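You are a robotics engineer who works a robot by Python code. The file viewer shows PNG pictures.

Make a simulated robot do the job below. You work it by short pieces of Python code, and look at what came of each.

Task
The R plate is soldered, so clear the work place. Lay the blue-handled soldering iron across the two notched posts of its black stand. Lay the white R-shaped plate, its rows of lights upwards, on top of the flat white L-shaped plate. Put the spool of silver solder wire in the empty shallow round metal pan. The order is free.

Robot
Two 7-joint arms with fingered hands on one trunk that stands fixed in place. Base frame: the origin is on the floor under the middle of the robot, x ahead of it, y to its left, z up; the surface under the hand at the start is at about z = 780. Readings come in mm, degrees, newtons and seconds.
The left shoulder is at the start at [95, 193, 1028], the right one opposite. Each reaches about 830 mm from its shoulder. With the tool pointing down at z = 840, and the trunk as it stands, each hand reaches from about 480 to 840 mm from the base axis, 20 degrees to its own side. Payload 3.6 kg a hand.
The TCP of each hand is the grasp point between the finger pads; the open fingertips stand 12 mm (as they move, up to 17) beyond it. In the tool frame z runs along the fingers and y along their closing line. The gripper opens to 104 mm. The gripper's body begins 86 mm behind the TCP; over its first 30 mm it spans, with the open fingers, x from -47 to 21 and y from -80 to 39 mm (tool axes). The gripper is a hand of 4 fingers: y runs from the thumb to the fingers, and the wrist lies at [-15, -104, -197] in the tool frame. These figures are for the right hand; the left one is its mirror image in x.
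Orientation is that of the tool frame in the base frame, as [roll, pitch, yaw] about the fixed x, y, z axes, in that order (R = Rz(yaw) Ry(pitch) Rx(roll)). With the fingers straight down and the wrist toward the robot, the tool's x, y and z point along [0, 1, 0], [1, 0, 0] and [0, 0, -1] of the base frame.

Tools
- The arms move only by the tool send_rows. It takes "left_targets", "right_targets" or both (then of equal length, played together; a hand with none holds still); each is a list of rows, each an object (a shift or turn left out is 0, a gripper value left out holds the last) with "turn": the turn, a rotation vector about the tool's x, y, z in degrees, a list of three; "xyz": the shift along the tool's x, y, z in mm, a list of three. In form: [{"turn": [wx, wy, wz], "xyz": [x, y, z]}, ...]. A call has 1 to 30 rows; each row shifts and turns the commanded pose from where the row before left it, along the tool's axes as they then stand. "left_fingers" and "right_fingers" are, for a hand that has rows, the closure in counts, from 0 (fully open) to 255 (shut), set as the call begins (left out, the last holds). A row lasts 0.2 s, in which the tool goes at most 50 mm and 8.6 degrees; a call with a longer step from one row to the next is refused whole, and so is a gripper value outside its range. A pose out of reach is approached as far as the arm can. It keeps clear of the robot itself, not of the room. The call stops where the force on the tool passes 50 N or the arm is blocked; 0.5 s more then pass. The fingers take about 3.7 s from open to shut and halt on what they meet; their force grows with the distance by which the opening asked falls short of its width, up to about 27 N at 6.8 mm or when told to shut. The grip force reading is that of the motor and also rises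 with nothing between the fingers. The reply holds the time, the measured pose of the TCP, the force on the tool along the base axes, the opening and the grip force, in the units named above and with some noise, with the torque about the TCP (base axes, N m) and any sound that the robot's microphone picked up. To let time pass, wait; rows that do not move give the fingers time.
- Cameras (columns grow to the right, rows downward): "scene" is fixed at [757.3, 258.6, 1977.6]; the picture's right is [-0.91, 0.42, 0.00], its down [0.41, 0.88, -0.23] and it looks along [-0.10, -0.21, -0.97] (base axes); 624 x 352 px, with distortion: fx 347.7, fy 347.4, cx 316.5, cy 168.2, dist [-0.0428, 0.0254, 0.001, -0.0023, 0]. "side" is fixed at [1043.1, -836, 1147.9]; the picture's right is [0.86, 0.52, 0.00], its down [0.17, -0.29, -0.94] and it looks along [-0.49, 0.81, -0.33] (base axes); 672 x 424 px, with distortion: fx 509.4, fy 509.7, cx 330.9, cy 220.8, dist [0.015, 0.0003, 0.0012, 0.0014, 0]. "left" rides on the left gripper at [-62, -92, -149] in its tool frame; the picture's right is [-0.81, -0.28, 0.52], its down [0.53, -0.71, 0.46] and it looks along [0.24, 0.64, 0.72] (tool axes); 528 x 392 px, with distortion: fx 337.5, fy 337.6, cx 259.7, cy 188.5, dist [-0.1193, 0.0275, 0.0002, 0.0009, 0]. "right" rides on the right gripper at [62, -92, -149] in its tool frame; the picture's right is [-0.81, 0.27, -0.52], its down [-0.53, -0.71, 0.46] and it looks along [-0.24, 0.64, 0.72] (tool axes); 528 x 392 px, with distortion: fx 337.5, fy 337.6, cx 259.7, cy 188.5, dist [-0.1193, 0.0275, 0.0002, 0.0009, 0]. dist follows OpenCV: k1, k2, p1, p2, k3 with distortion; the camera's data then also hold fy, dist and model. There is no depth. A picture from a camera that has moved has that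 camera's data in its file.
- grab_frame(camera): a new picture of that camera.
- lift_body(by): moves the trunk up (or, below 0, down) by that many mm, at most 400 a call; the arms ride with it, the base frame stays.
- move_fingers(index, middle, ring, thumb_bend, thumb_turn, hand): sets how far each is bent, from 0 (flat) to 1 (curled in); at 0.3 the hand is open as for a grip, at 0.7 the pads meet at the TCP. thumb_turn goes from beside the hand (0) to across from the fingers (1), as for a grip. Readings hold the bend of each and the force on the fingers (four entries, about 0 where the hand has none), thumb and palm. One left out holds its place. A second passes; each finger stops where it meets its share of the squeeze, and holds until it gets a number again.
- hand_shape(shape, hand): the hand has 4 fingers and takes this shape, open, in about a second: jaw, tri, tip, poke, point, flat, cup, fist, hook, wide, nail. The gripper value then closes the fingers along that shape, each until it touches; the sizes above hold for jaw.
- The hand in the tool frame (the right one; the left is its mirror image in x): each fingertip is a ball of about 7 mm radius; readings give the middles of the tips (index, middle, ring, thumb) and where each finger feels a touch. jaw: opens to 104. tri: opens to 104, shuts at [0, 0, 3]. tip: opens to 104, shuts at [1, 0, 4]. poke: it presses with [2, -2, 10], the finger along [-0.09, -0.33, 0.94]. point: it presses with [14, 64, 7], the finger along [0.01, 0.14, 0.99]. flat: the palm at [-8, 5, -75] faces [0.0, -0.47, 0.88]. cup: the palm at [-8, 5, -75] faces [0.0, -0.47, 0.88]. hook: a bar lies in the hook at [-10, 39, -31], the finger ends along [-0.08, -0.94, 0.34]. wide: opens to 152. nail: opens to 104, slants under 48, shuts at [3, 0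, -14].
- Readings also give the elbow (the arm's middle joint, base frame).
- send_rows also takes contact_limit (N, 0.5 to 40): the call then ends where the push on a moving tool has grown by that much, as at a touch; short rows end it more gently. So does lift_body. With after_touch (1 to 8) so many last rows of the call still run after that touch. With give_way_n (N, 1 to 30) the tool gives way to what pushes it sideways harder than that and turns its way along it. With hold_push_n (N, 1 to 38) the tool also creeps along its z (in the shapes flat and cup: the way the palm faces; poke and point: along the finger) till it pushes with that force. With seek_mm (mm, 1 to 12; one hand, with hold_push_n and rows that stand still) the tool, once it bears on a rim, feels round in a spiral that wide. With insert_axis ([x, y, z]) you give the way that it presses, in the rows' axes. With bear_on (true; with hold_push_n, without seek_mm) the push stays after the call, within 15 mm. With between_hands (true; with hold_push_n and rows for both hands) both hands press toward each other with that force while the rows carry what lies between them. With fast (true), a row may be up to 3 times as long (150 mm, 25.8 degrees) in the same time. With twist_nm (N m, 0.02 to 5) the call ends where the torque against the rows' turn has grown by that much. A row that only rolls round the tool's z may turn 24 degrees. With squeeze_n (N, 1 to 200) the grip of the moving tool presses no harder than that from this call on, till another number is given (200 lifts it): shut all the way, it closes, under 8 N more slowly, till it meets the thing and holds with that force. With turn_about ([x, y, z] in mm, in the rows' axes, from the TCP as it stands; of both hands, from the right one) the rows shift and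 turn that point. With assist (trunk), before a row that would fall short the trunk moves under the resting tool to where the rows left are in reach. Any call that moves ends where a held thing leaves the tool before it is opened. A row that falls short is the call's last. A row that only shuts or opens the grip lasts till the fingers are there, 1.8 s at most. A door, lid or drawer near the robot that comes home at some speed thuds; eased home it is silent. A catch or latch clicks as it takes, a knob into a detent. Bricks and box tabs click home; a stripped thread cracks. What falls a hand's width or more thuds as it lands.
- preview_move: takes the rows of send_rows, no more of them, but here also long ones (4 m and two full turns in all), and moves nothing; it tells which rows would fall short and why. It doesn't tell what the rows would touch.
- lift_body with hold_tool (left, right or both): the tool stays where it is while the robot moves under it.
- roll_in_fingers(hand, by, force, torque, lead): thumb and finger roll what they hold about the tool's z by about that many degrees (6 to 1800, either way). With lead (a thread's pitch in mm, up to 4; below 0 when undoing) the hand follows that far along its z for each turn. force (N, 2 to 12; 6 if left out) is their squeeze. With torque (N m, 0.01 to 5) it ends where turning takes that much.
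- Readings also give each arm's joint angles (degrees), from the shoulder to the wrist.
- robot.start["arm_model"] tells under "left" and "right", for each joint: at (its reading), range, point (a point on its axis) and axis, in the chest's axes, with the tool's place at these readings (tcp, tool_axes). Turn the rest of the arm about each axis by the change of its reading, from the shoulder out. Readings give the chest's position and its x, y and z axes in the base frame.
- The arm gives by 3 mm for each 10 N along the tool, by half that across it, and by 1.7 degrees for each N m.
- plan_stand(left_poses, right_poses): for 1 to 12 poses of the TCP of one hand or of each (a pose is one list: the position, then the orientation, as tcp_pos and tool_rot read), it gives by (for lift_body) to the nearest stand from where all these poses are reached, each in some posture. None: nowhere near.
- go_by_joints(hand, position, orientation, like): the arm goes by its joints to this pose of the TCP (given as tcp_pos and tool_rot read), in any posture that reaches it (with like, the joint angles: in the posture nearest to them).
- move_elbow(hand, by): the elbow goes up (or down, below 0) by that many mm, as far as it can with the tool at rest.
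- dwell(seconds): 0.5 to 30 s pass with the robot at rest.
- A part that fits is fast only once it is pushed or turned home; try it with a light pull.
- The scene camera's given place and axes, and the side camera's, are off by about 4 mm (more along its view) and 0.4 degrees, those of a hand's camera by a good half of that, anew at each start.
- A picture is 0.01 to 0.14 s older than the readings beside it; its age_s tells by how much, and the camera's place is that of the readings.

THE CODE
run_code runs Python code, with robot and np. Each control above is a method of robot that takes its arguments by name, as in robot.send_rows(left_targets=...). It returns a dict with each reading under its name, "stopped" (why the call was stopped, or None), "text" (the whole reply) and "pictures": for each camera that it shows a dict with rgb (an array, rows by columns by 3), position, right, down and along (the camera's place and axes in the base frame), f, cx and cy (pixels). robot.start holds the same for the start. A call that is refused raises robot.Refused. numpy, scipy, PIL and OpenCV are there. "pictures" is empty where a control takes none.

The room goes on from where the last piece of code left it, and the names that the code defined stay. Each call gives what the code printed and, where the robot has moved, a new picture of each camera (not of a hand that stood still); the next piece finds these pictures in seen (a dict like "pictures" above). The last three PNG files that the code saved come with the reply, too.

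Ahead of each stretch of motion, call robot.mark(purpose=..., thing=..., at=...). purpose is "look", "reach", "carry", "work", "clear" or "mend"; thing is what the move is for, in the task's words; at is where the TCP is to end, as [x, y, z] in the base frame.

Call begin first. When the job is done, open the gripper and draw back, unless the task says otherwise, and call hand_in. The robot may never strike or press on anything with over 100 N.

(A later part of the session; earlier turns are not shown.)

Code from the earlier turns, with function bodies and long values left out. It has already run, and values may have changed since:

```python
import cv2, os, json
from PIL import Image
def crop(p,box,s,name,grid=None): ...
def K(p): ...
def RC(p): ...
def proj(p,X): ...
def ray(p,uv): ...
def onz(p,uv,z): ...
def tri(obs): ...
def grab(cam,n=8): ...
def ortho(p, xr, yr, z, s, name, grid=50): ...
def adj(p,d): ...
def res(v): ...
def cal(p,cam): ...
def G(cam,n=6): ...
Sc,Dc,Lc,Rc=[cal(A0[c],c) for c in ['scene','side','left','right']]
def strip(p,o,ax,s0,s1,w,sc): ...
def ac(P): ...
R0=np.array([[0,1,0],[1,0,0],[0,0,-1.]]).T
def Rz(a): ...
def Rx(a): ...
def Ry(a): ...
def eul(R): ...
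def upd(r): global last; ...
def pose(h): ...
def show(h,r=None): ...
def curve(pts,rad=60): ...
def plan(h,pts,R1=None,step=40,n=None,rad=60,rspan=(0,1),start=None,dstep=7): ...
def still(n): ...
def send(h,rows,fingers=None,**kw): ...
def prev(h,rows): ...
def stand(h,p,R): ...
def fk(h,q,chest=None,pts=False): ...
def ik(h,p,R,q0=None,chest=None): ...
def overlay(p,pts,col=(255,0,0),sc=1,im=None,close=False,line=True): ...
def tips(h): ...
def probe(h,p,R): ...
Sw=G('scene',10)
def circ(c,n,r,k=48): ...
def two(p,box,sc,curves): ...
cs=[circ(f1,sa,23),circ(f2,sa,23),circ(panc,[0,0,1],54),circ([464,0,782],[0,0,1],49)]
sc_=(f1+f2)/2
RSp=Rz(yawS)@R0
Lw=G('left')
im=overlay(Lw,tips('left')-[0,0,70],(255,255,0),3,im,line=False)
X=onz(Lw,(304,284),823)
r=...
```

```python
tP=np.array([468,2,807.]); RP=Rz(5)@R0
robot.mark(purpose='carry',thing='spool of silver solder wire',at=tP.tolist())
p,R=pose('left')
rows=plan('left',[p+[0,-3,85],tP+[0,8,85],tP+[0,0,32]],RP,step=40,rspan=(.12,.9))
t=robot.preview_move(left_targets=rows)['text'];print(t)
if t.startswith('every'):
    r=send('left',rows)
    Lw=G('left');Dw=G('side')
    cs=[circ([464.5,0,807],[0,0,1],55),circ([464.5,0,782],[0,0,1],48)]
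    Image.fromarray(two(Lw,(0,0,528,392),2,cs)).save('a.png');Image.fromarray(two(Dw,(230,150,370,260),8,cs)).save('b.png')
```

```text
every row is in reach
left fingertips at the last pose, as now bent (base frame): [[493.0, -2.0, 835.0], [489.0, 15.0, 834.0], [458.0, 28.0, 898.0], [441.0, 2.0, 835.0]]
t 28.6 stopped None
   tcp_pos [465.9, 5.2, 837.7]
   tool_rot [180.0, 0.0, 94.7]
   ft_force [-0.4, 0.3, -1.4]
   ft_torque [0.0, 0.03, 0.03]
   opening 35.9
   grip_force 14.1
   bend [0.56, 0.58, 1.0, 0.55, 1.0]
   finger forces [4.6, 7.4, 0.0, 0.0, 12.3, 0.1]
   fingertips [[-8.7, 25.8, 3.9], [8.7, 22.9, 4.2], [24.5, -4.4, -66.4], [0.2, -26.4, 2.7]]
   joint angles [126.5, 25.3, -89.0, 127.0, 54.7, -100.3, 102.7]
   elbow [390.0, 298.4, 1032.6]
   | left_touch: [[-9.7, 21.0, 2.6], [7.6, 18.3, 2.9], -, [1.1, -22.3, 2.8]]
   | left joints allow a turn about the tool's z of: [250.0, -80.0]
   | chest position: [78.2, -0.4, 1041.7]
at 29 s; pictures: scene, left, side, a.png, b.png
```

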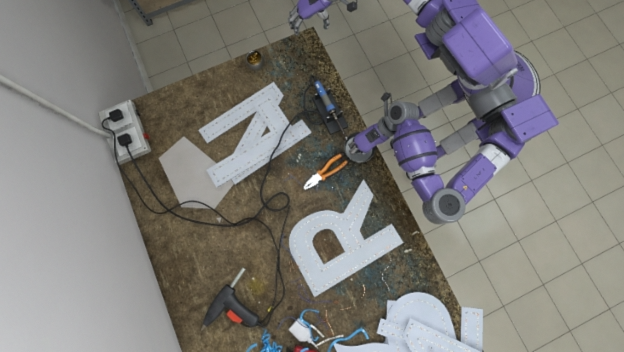

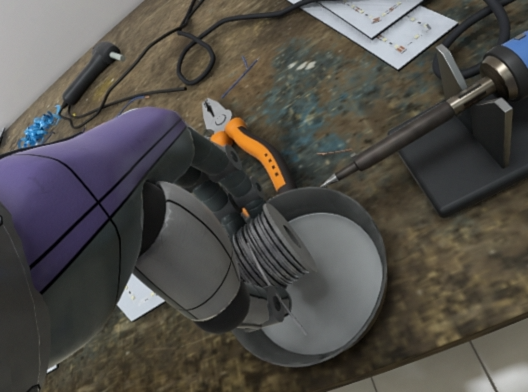

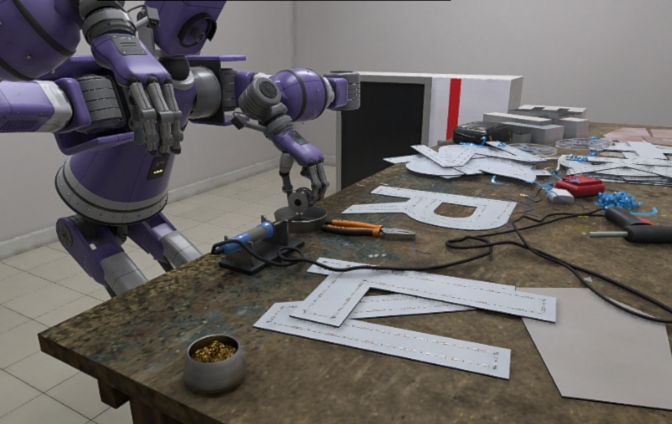

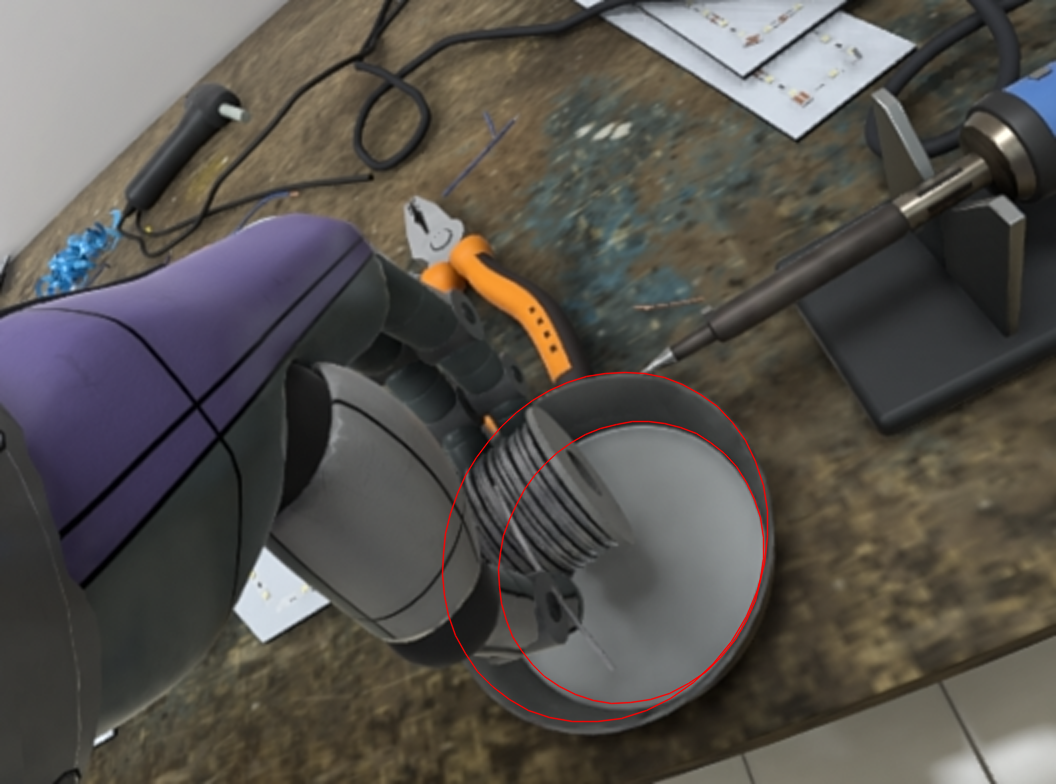

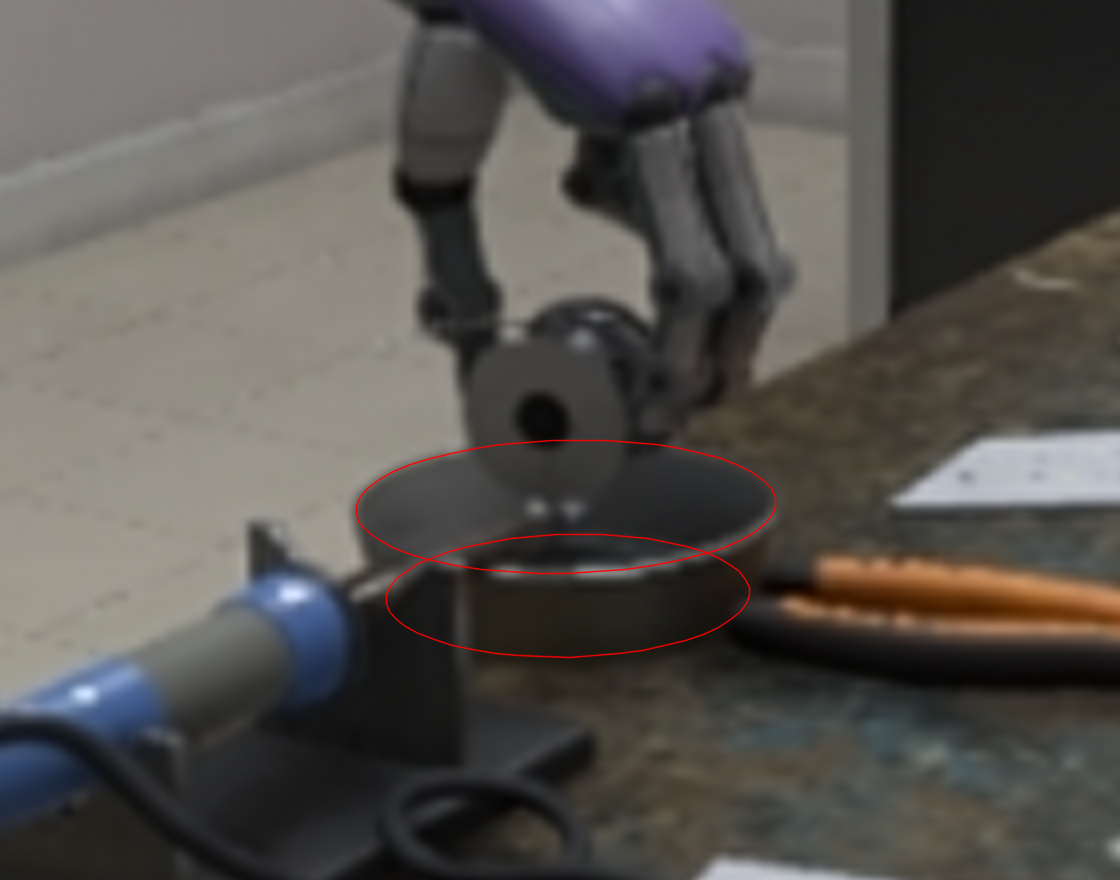

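```python
r=send('left',plan('left',[[464,3,800]],RP,n=9),contact_limit=3)
Lw_pan=G('left');Dw=G('side');Rw_park=G('right');Sw=G('scene',10)
crop(Dw,(230,160,370,260),8,'a.png')
ortho(Lw_pan,(500,900),(-300,100),786,2.5,'b.png');ortho(Rw_park,(480,900),(-400,0),788,2.5,'c.png');
```

```text
t 30.9 stopped stopped in row 8 (left hand): the force on the tool changed by as much as was asked; the commanded pose now lies on the row's line, as far along as the tool got
   tcp_pos [465.2, 3.4, 808.9]
   tool_rot [179.9, 0.0, 94.6]
   ft_force [-0.8, -0.4, -0.9]
   ft_torque [-0.02, 0.02, 0.0]
   opening 35.1
   grip_force 13.9
   bend [0.56, 0.58, 1.0, 0.56, 1.0]
   finger forces [4.8, 7.6, 0.1, 0.0, 12.8, 0.0]
   fingertips [[-8.7, 25.8, 3.9], [8.7, 22.9, 4.2], [24.5, -4.4, -66.4], [-0.4, -27.3, 3.5]]
   joint angles [123.0, 24.9, -91.7, 126.5, 49.7, -99.1, 103.6]
   elbow [389.1, 297.6, 1010.2]
   | left_touch: [[-9.3, 19.7, 2.7], [8.1, 19.1, 2.6], -, [0.5, -22.3, 1.8]]
   | left joints allow a turn about the tool's z of: [250.0, -80.0]
   | chest position: [78.0, -0.3, 1041.8]
   | stopped in row 8 (left hand): the force on the tool changed by as much as was asked; the commanded pose now lies on the row's line, as far along as the tool got
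at 31 s; pictures: scene, left, side, a.png, b.png, c.png
```

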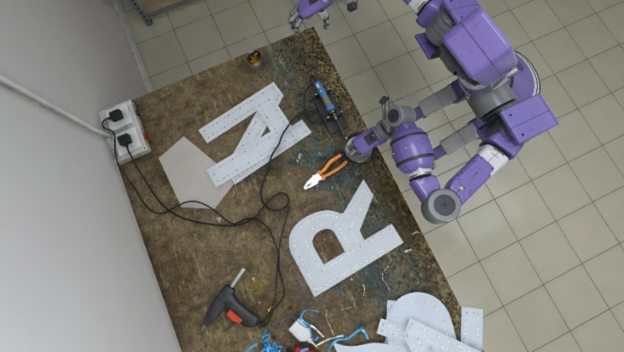

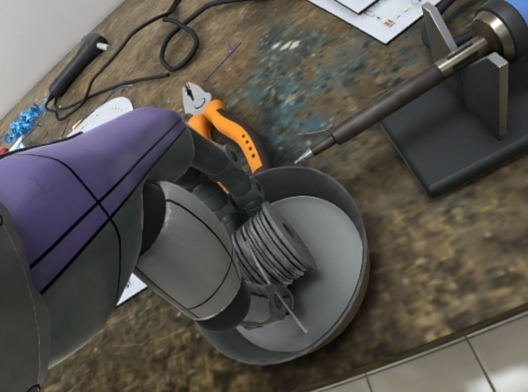

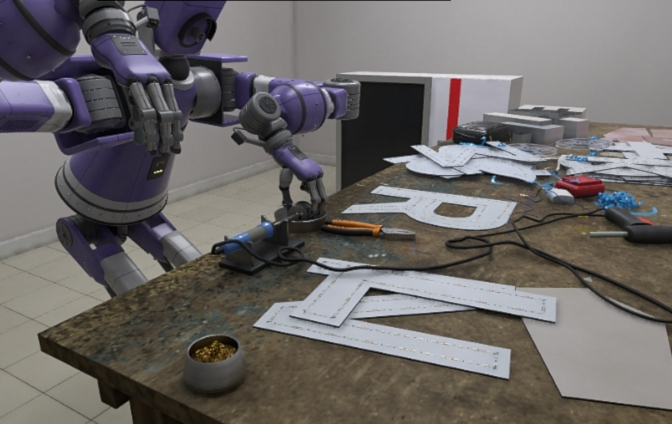

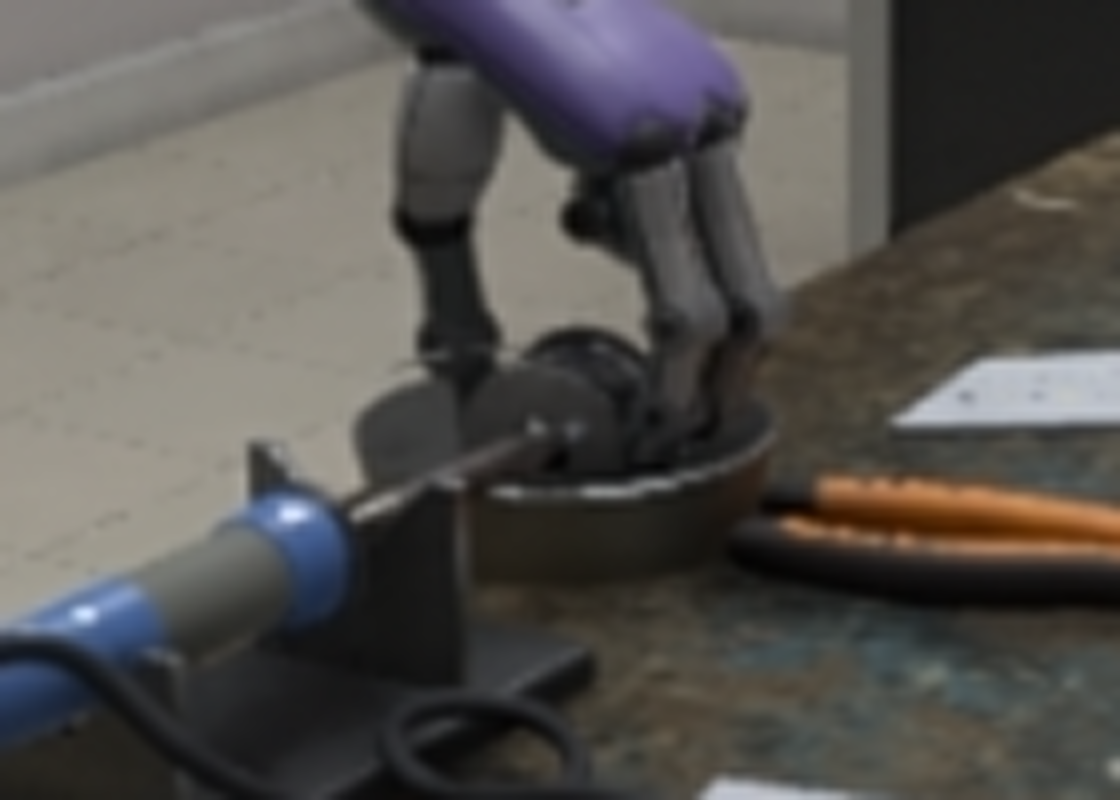

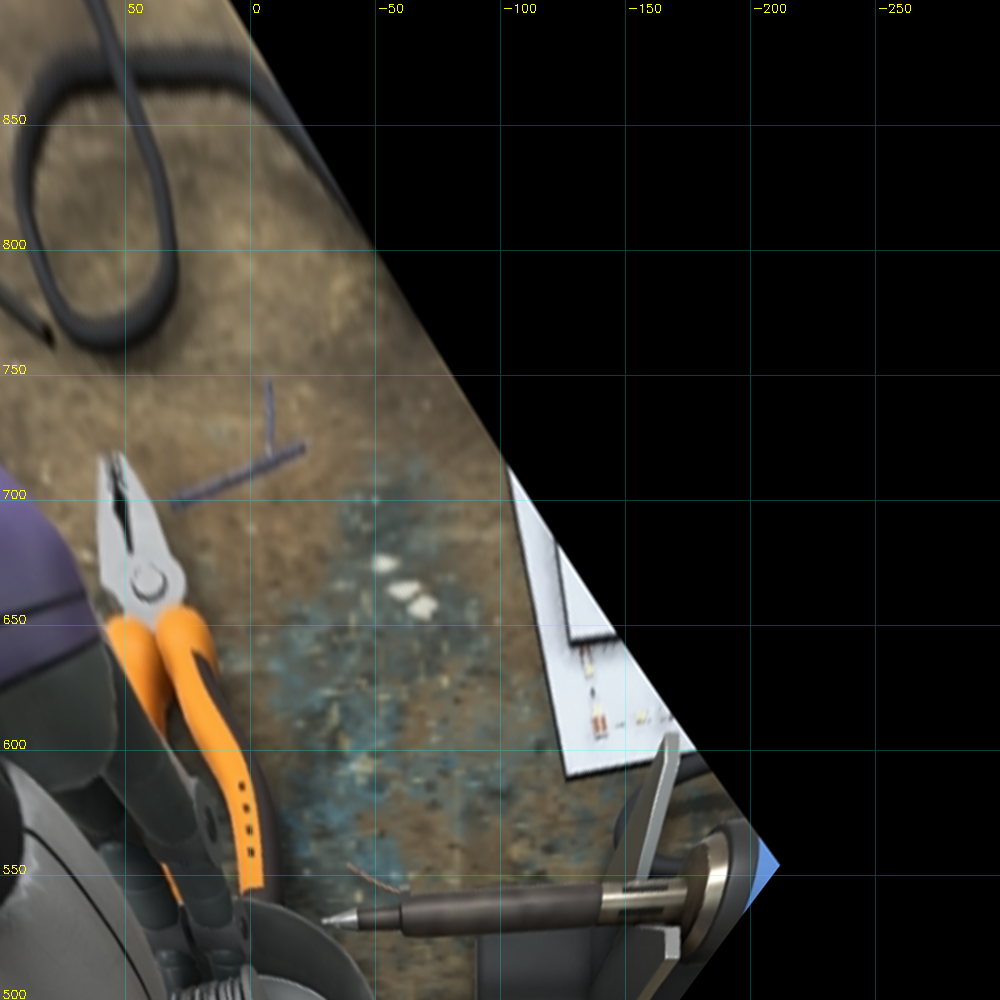

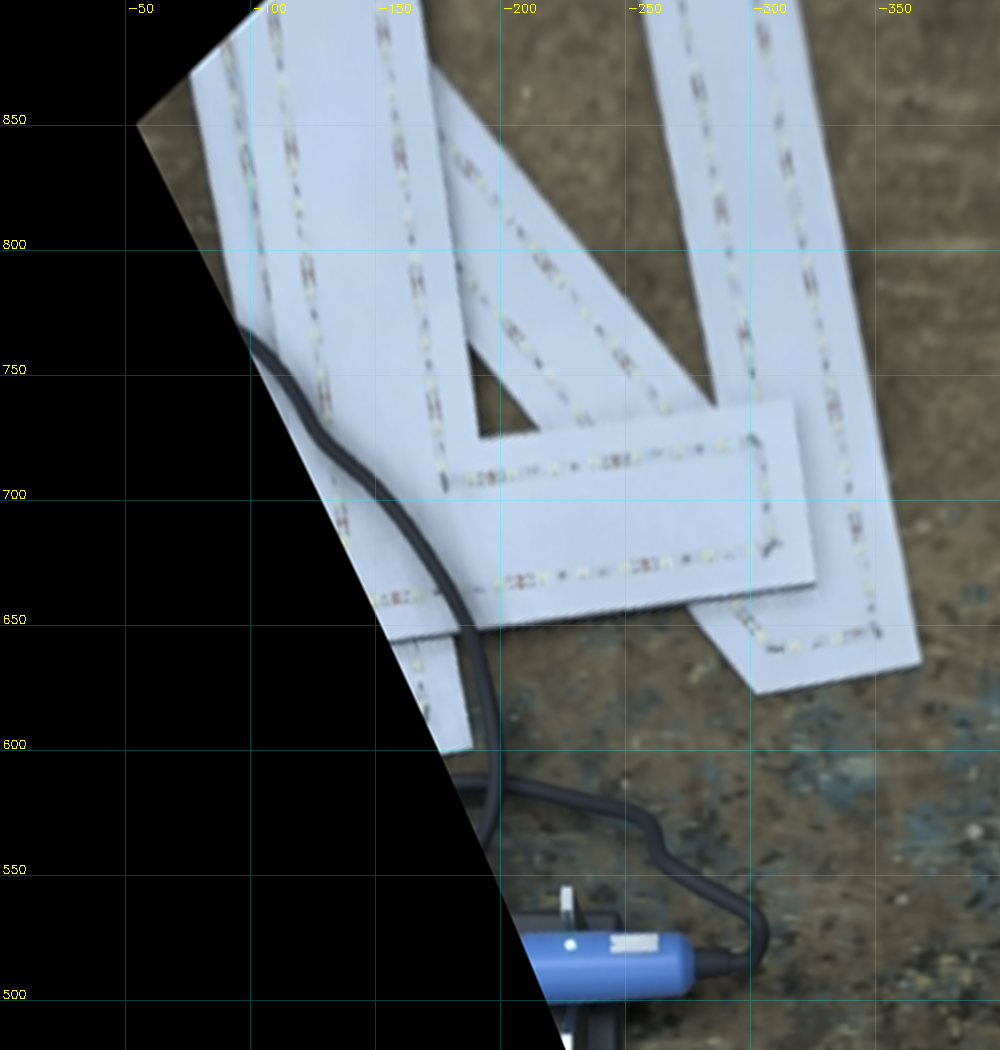

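```python
from scipy.ndimage import map_coordinates
def o2w(c,r,xr,yr,s,z): return np.array([xr[1]-r/s,yr[1]-c/s,z])
cp=[(496,760),(490,710),(478,660),(463,622),(440,580),(415,543),(372,485),(325,440),(290,385),(260,345)]
g=Dw['rgb'].astype(float).mean(2)
cord=[]
for c,rr in cp:
    X=o2w(c,rr,(480,900),(-400,0),2.5,788); uv=proj(Rw_park,X)[0]
    zs=np.arange(780,812,.25); Xs=np.array([onz(Rw_park,uv,z) for z in zs]); u=proj(Dw,Xs)
    v=cv2.GaussianBlur(map_coordinates(g,[u[:,1],u[:,0]],order=1)[None],(0,0),5)[0]
    cord.append(Xs[v.argmin()]);print(cord[-1].round(1),v.min().round())
cord=np.array(cord)
Image.fromarray(two(Dw,(240,220,480,320),6,[cord])).save('a.png')
for yw in (-45,-55,-62):
    print(yw,probe('left',[655,-183,797],Rz(yw)@R0),probe('left',[670,-174,797],Rz(yw)@R0))
```

```text
[ 589.5 -201.4  801.2] 13.0
[ 606.4 -200.2  805.8] 20.0
[ 626.3 -195.2  804.2] 32.0
[ 645.5 -187.6  797. ] 34.0
[ 664.4 -177.5  793.2] 40.0
[ 677.6 -168.3  795.2] 43.0
[ 699.2 -151.9  796.8] 38.0
[ 720.5 -131.7  792.2] 33.0
[ 744.5 -116.8  789.8] 27.0
[ 760.9 -104.6  789.2] 33.0
-45 ok ok
-55 ok ok
-62 ok ok
at 31 s; pictures: scene, side, a.png
```

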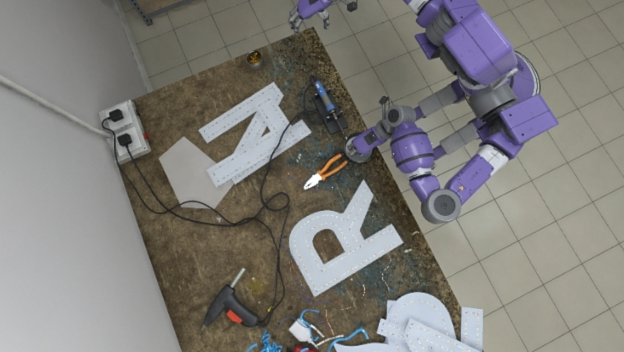

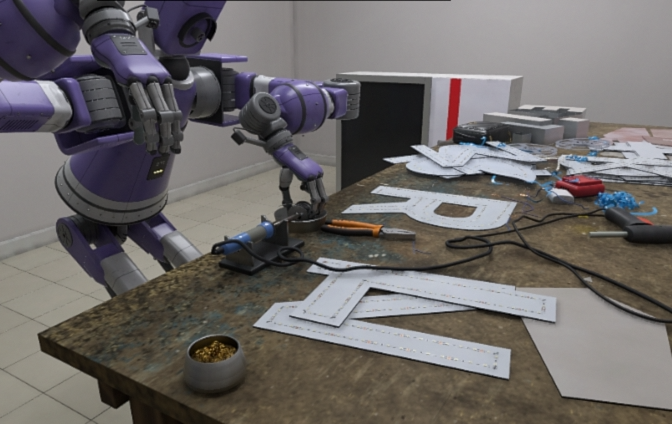

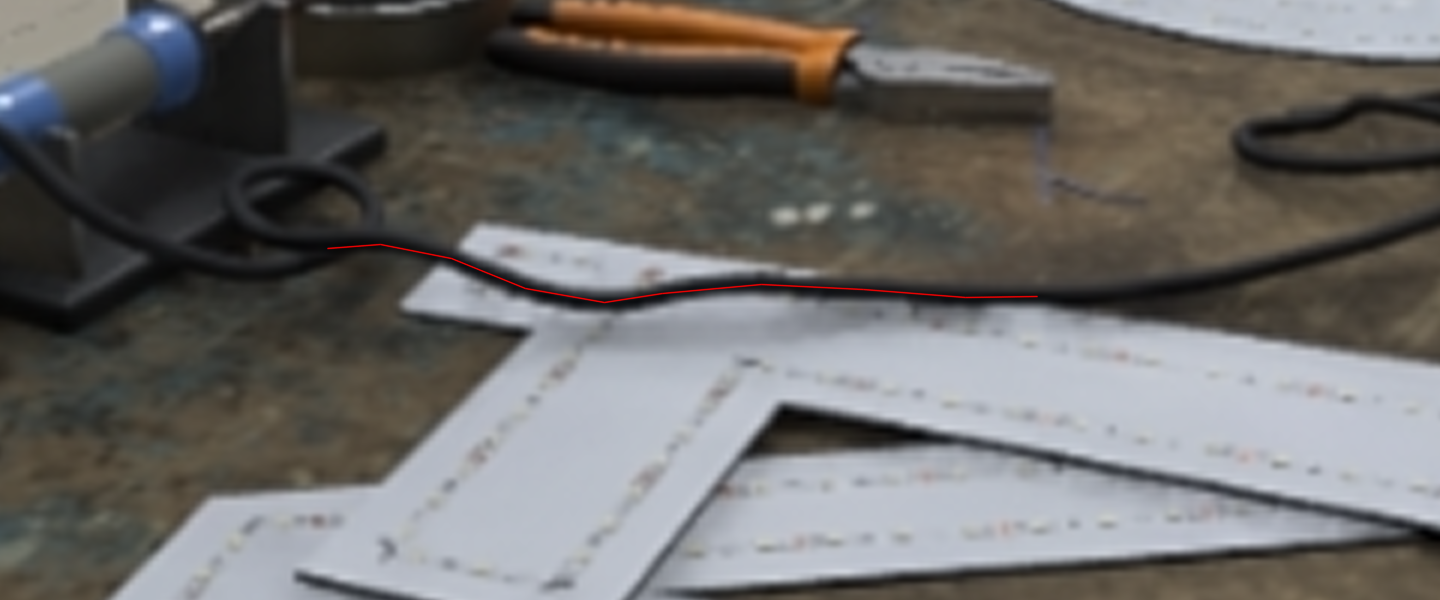

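```python
p,R=pose('left')
robot.mark(purpose='clear',thing='spool of silver solder wire',at=(p+[0,0,70]).round(0).tolist())
r=send('left',still(1),fingers=112)
tC=np.array([682,-165,799.]); RCd=Rz(-53)@R0
if r['left_opening']>50:
    robot.mark(purpose='reach',thing="soldering iron's cord, which lies on the L-shaped plate",at=tC.tolist())
    rows=plan('left',[p+[0,0,90],tC+[-8,6,85],tC+[0,0,42]],RCd,step=35,rspan=(.18,.95),rad=45)
    t=robot.preview_move(left_targets=rows)['text'];print(t)
    if t.startswith('every'):
        r=send('left',rows)
        Lw=G('left')
        im=two(Lw,(0,0,528,392),3,[cord])
        im=overlay(Lw,tips('left')-[0,0,42],(255,255,0),3,im,line=False)
        Image.fromarray(im).save('a.png');crop(G('side'),(190,170,480,320),5,'b.png')
```

```text
t 32.5 stopped None
   tcp_pos [465.1, 3.3, 809.0]
   tool_rot [179.8, 0.0, 95.2]
   ft_force [-1.9, -0.5, 0.5]
   ft_torque [0.01, -0.04, -0.02]
   opening 58.3
   grip_force 0.1
   bend [0.48, 0.48, 0.95, 0.47, 1.0]
   finger forces [0.0, 1.1, 0.0, 0.0, 0.0, 0.0]
   fingertips [[-8.4, 36.4, 3.9], [9.7, 36.1, 3.9], [25.7, -6.7, -55.3], [-0.5, -37.3, 3.7]]
   joint angles [123.0, 24.7, -91.7, 126.4, 49.7, -99.5, 104.0]
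   elbow [391.5, 296.7, 1010.0]
   | left_mean force: [-0.13, -0.1, -0.37]
   | left_touch: [-, [8.3, 48.9, -0.4], -, -]
   | right_mean force: [0.2, 0.2, -0.18]
   | left joints allow a turn about the tool's z of: [250.0, -80.0]
   | chest position: [77.9, -0.3, 1041.8]
every row is in reach
left fingertips at the last pose, as now bent (base frame): [[696.0, -201.0, 836.0], [710.0, -190.0, 836.0], [697.0, -146.0, 895.0], [659.0, -136.0, 837.0]]
t 35.7 stopped None
   tcp_pos [679.9, -167.5, 840.3]
   tool_rot [-180.0, 0.3, 36.6]
   ft_force [-0.6, -0.3, 0.5]
   ft_torque [-0.01, 0.02, 0.03]
   opening 59.1
   grip_force 0.1
   bend [0.48, 0.48, 0.95, 0.47, 1.0]
   finger forces [0.0, 0.0, 0.0, 0.0, 0.1, 0.0]
   fingertips [[-8.4, 36.4, 3.9], [9.7, 36.1, 3.9], [25.7, -6.7, -55.3], [-0.5, -37.3, 3.7]]
   joint angles [124.8, -14.9, -79.1, 24.3, 89.6, -57.6, -17.4]
   elbow [389.0, 87.1, 1026.4]
   | left joints allow a turn about the tool's z of: [0.0, -50.0]
   | chest position: [78.0, -0.4, 1041.8]
at 36 s; pictures: scene, left, side, a.png, b.png
```

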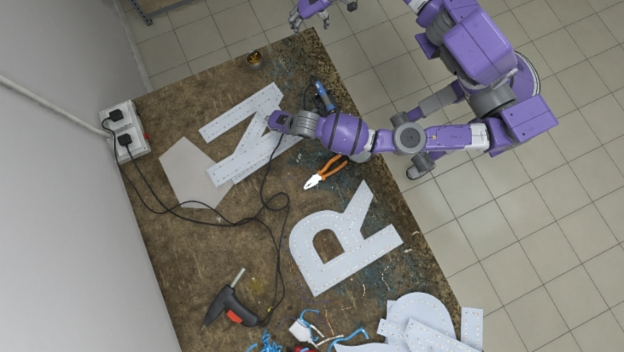

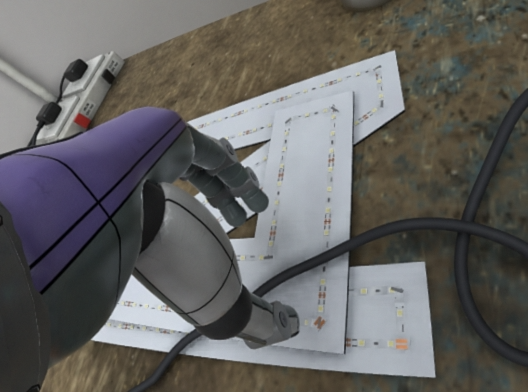

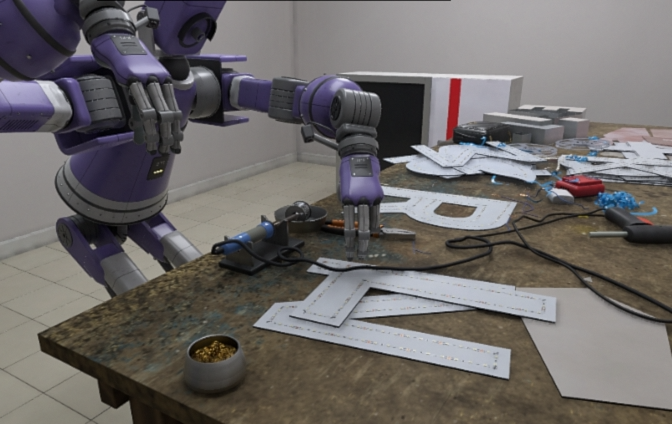

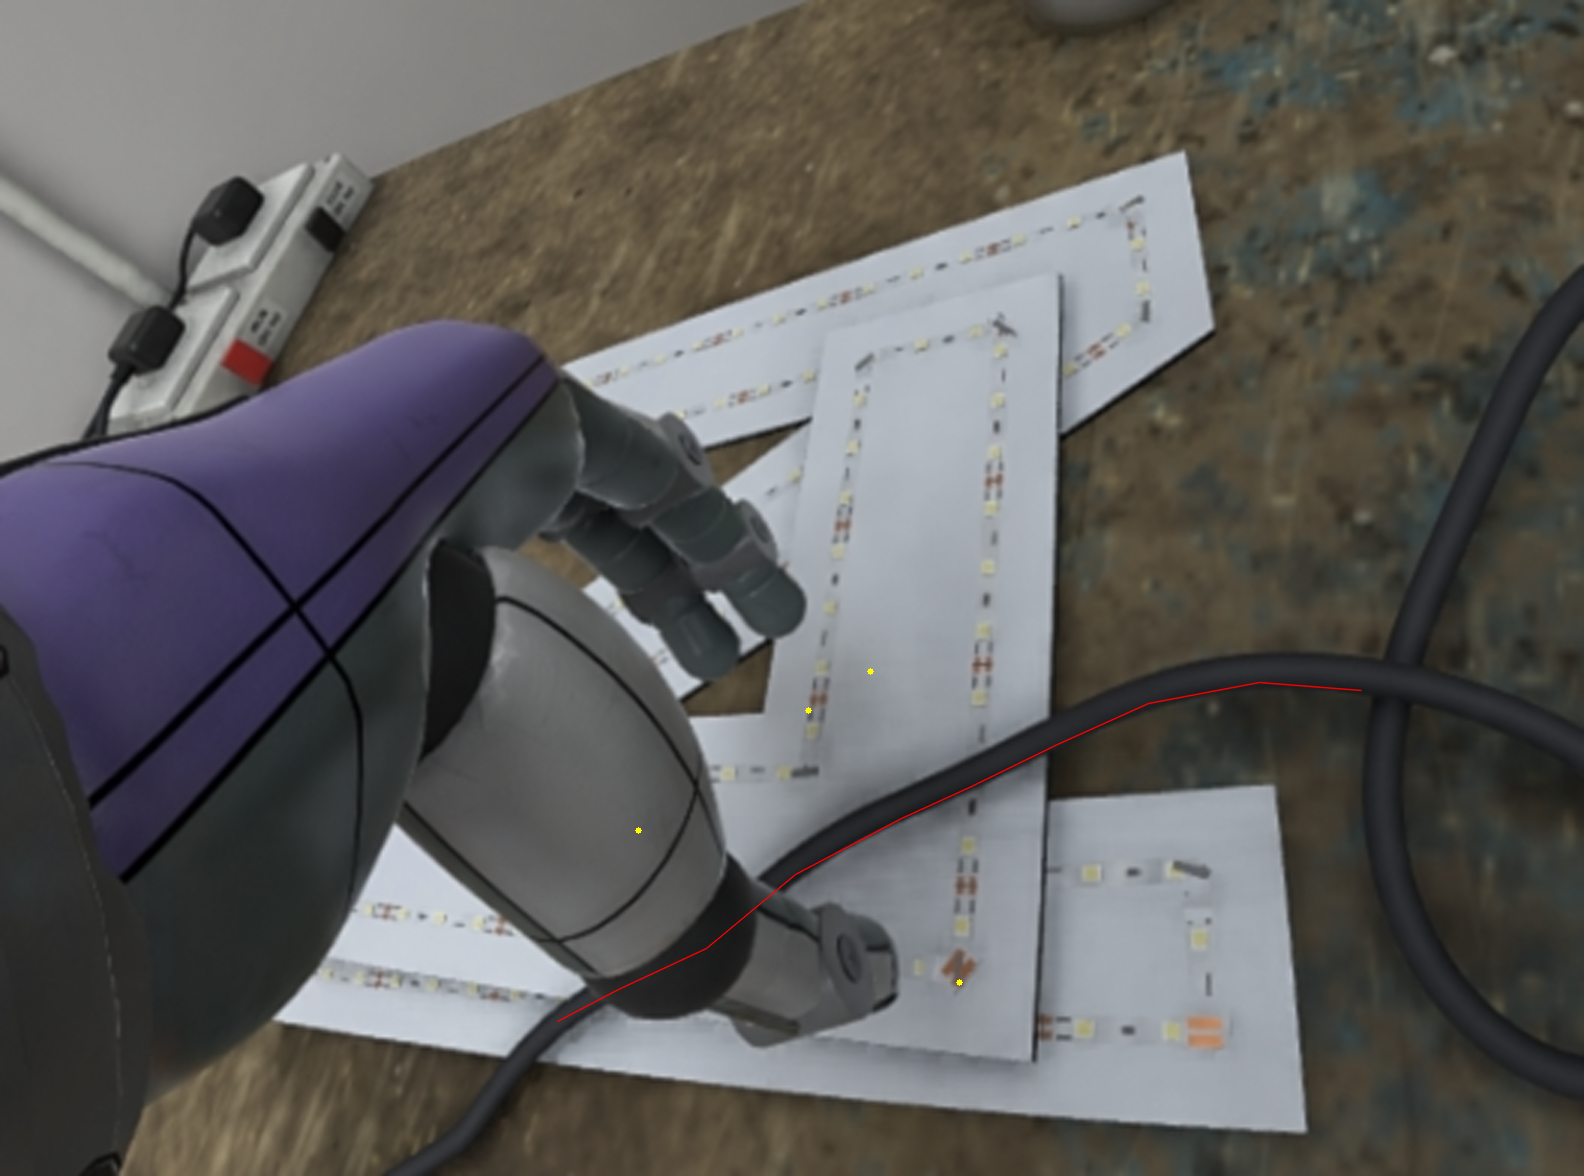

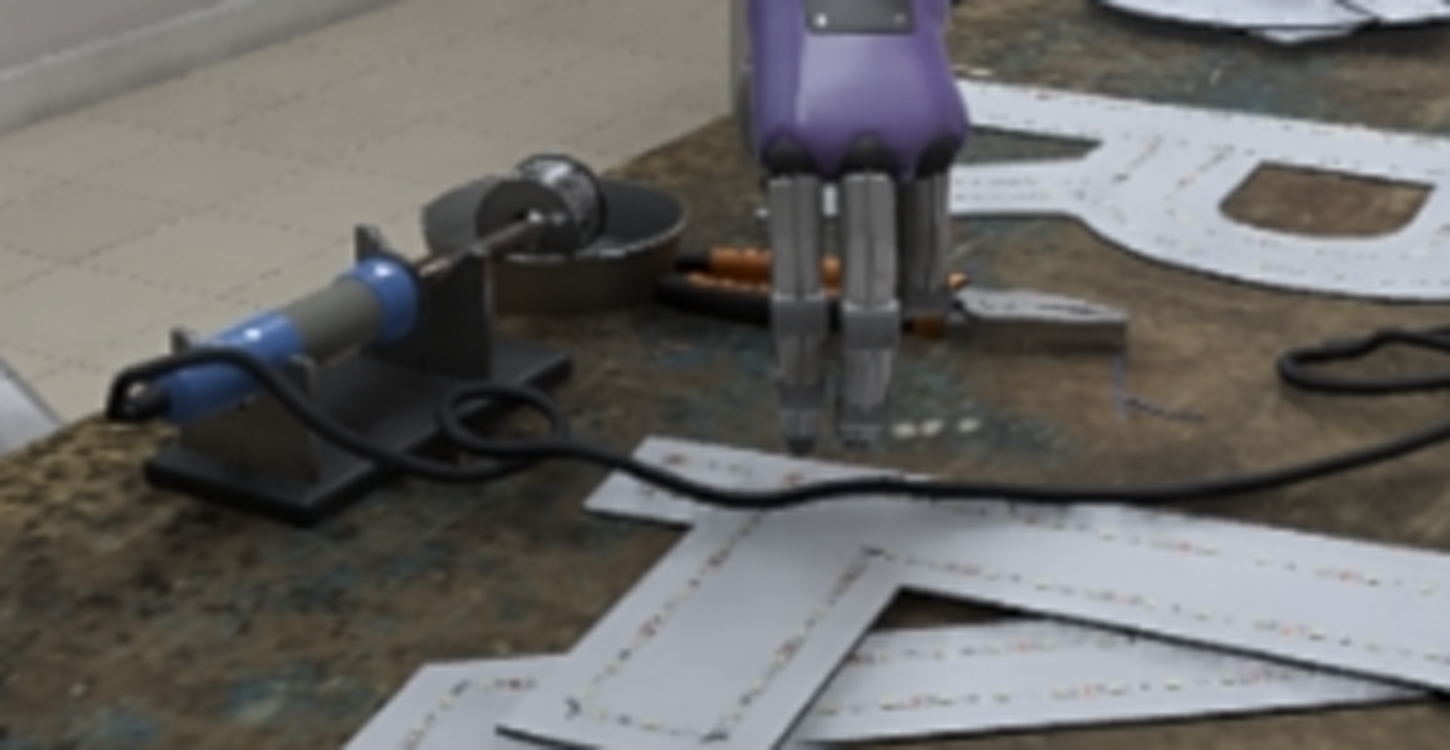

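```python
Lw_L=Lw
tC=np.array([683,-166,798.5])
r=send('left',plan('left',[tC],RCd,n=6),fingers=195)
if r['stopped'] is None and np.linalg.norm(r['left_ft_force'])<5:
    r=send('left',still(1),fingers=255,squeeze_n=8)
crop(G('left'),(130,100,528,380),3,'a.png');crop(G('side'),(190,170,480,320),5,'b.png')
```

```text
t 37.3 stopped None
   tcp_pos [683.0, -165.1, 800.3]
   tool_rot [-179.8, -0.2, 37.0]
   ft_force [0.5, 0.5, 2.6]
   ft_torque [0.02, 0.05, -0.01]
   opening 24.2
   grip_force 0.1
   bend [0.61, 0.61, 0.95, 0.61, 1.0]
   finger forces [0.1, 0.1, 0.1, 0.0, 2.5, 0.0]
   fingertips [[-8.5, 18.4, 3.3], [8.4, 18.9, 4.3], [25.7, -6.7, -55.3], [-0.3, -18.8, 2.8]]
   joint angles [121.0, -17.1, -78.7, 19.5, 88.2, -54.4, -20.8]
   elbow [383.2, 73.5, 1008.2]
   | left_touch: [-, -, -, [-2.6, -23.0, 11.8]]
   | left joints allow a turn about the tool's z of: [0.0, -50.0]
   | chest position: [78.0, -0.0, 1041.8]
t 39.4 stopped None
   tcp_pos [683.6, -166.4, 801.2]
   tool_rot [-179.8, -0.2, 37.0]
   ft_force [0.2, -1.5, 5.6]
   ft_torque [0.05, 0.08, 0.01]
   opening 0.0
   grip_force 8.5
   bend [0.68, 0.7, 0.98, 0.7, 1.0]
   finger forces [0.0, 0.1, 0.1, 0.0, 5.0, 0.0]
   fingertips [[-8.0, 2.6, 3.9], [8.8, 3.7, 5.2], [25.2, -7.5, -60.0], [-0.4, -13.1, 5.4]]
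   joint angles [121.1, -17.2, -78.6, 19.3, 88.3, -54.5, -20.8]
   elbow [383.8, 72.0, 1011.6]
   | left_mean force: [0.22, -0.13, 4.36]
   | left_touch: [-, -, -, [-3.6, -18.9, 14.2]]
   | right_mean force: [-0.05, -0.17, 0.0]
   | left joints allow a turn about the tool's z of: [0.0, -50.0]
   | chest position: [77.8, -0.2, 1040.9]
at 39 s; pictures: scene, left, side, a.png, b.png
```

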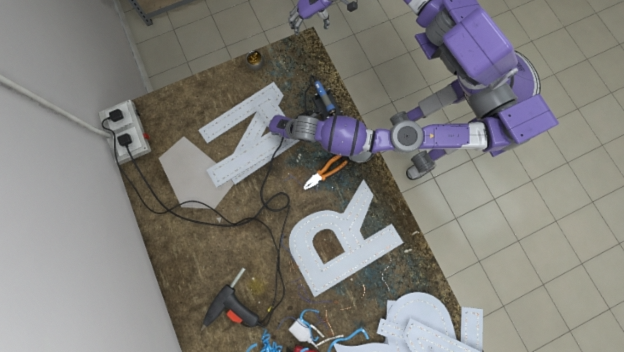

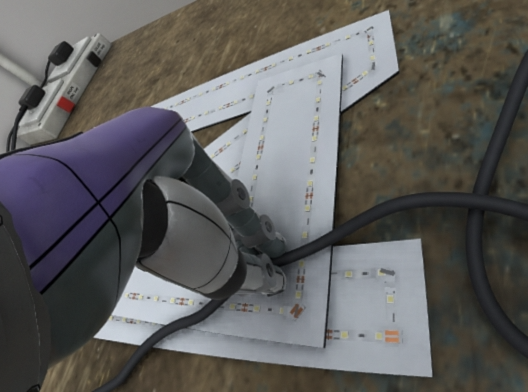

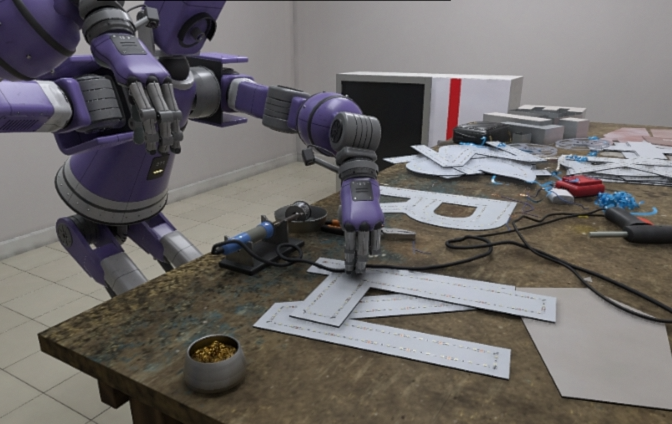

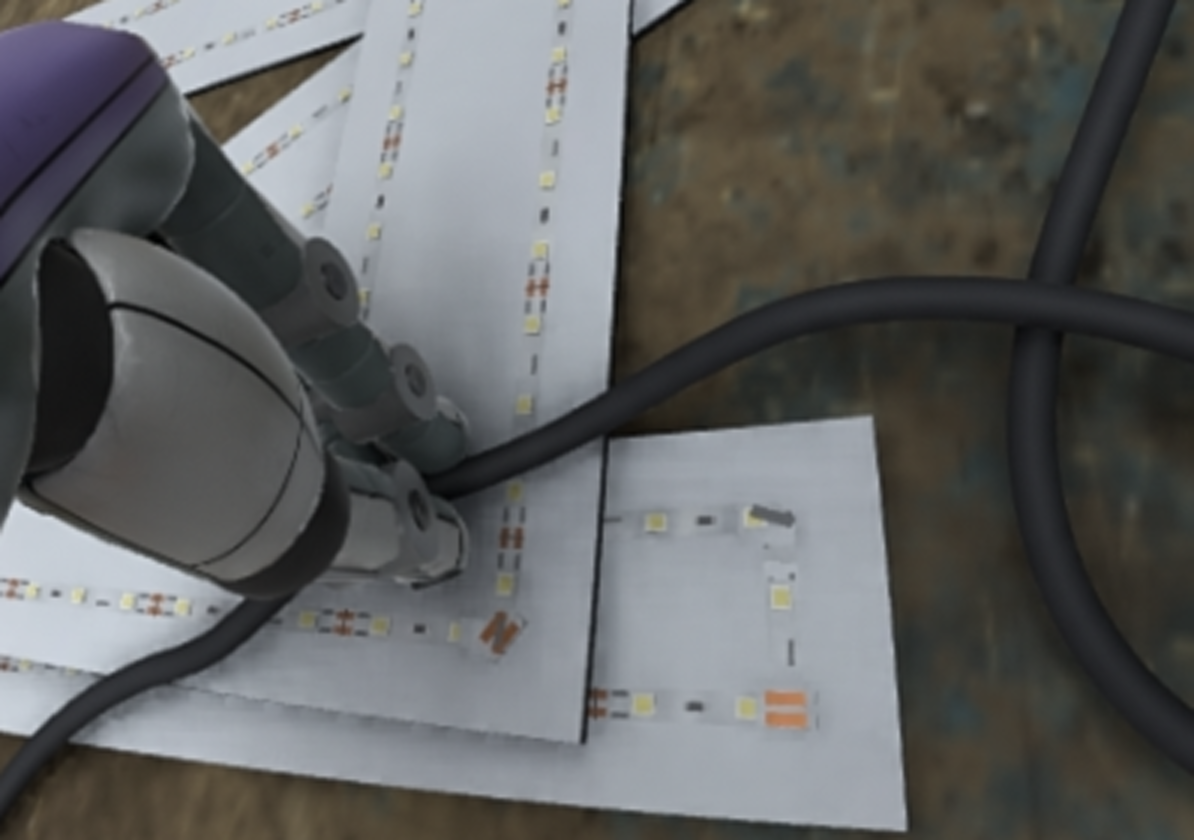

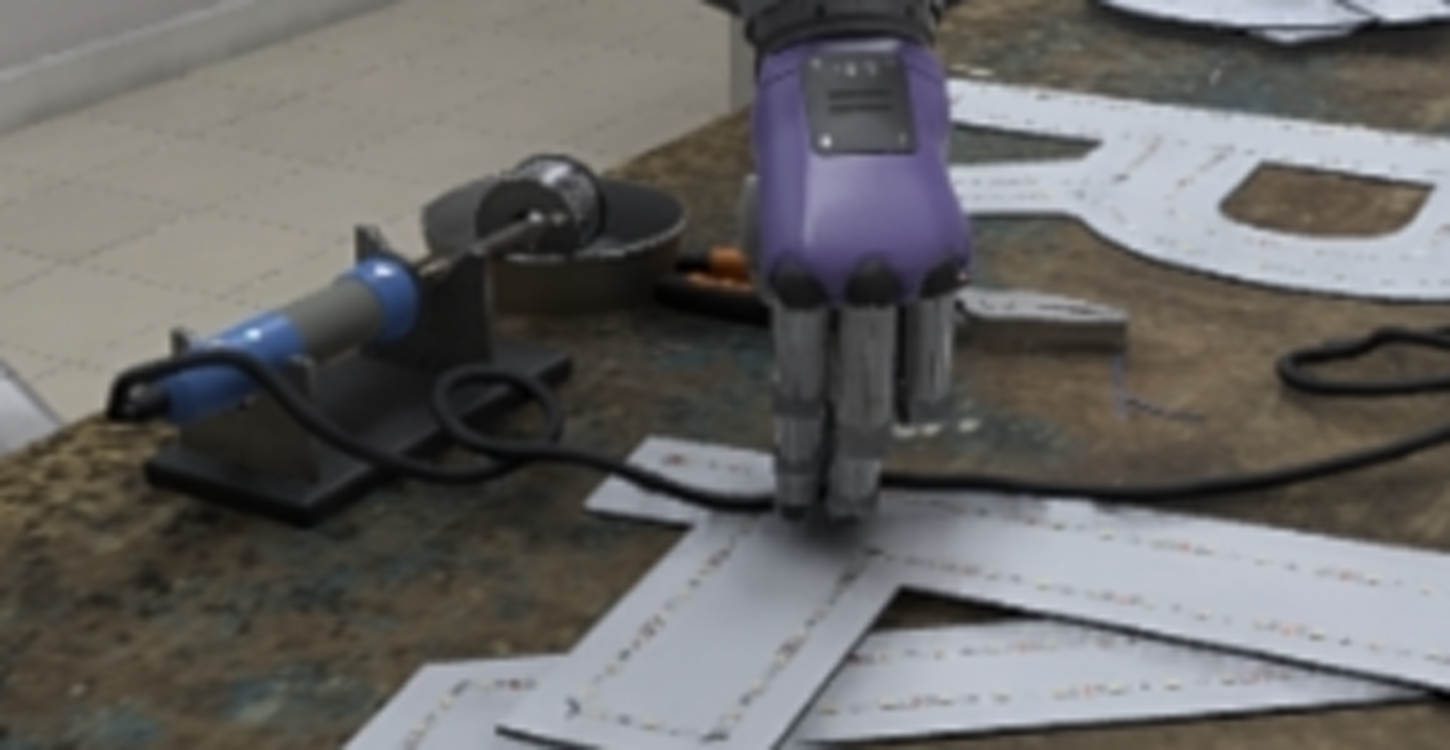

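```python
robot.mark(purpose='carry',thing="soldering iron's cord, off the L-shaped plate",at=[610,-75,797])
p,R=pose('left')
r=send('left',plan('left',[p+[0,0,14],p+[-14,18,18]],Rz(-50)@R0,n=4))
crop(G('left'),(130,100,528,380),3,'a.png');crop(G('side'),(190,170,480,320),5,'b.png')
```

```text
t 40.6 stopped None
   tcp_pos [670.0, -145.9, 817.6]
   tool_rot [179.6, 0.0, 39.9]
   ft_force [0.0, -0.3, -0.1]
   ft_torque [-0.05, 0.01, 0.02]
   opening 0.0
   grip_force 8.0
   bend [0.68, 0.7, 1.0, 0.7, 1.0]
   finger forces [0.0, 0.0, 0.0, 0.0, 0.0, 0.1]
   fingertips [[-8.0, 2.6, 3.9], [8.8, 3.7, 5.2], [24.3, -4.4, -66.1], [-0.4, -13.1, 5.4]]
   joint angles [122.6, -3.9, -85.0, 45.3, 84.5, -53.7, -1.4]
   elbow [403.8, 140.9, 1010.1]
   | left joints allow a turn about the tool's z of: [10.0, -60.0]
   | chest position: [78.2, -0.2, 1040.9]
at 41 s; pictures: scene, left, side, a.png, b.png
```

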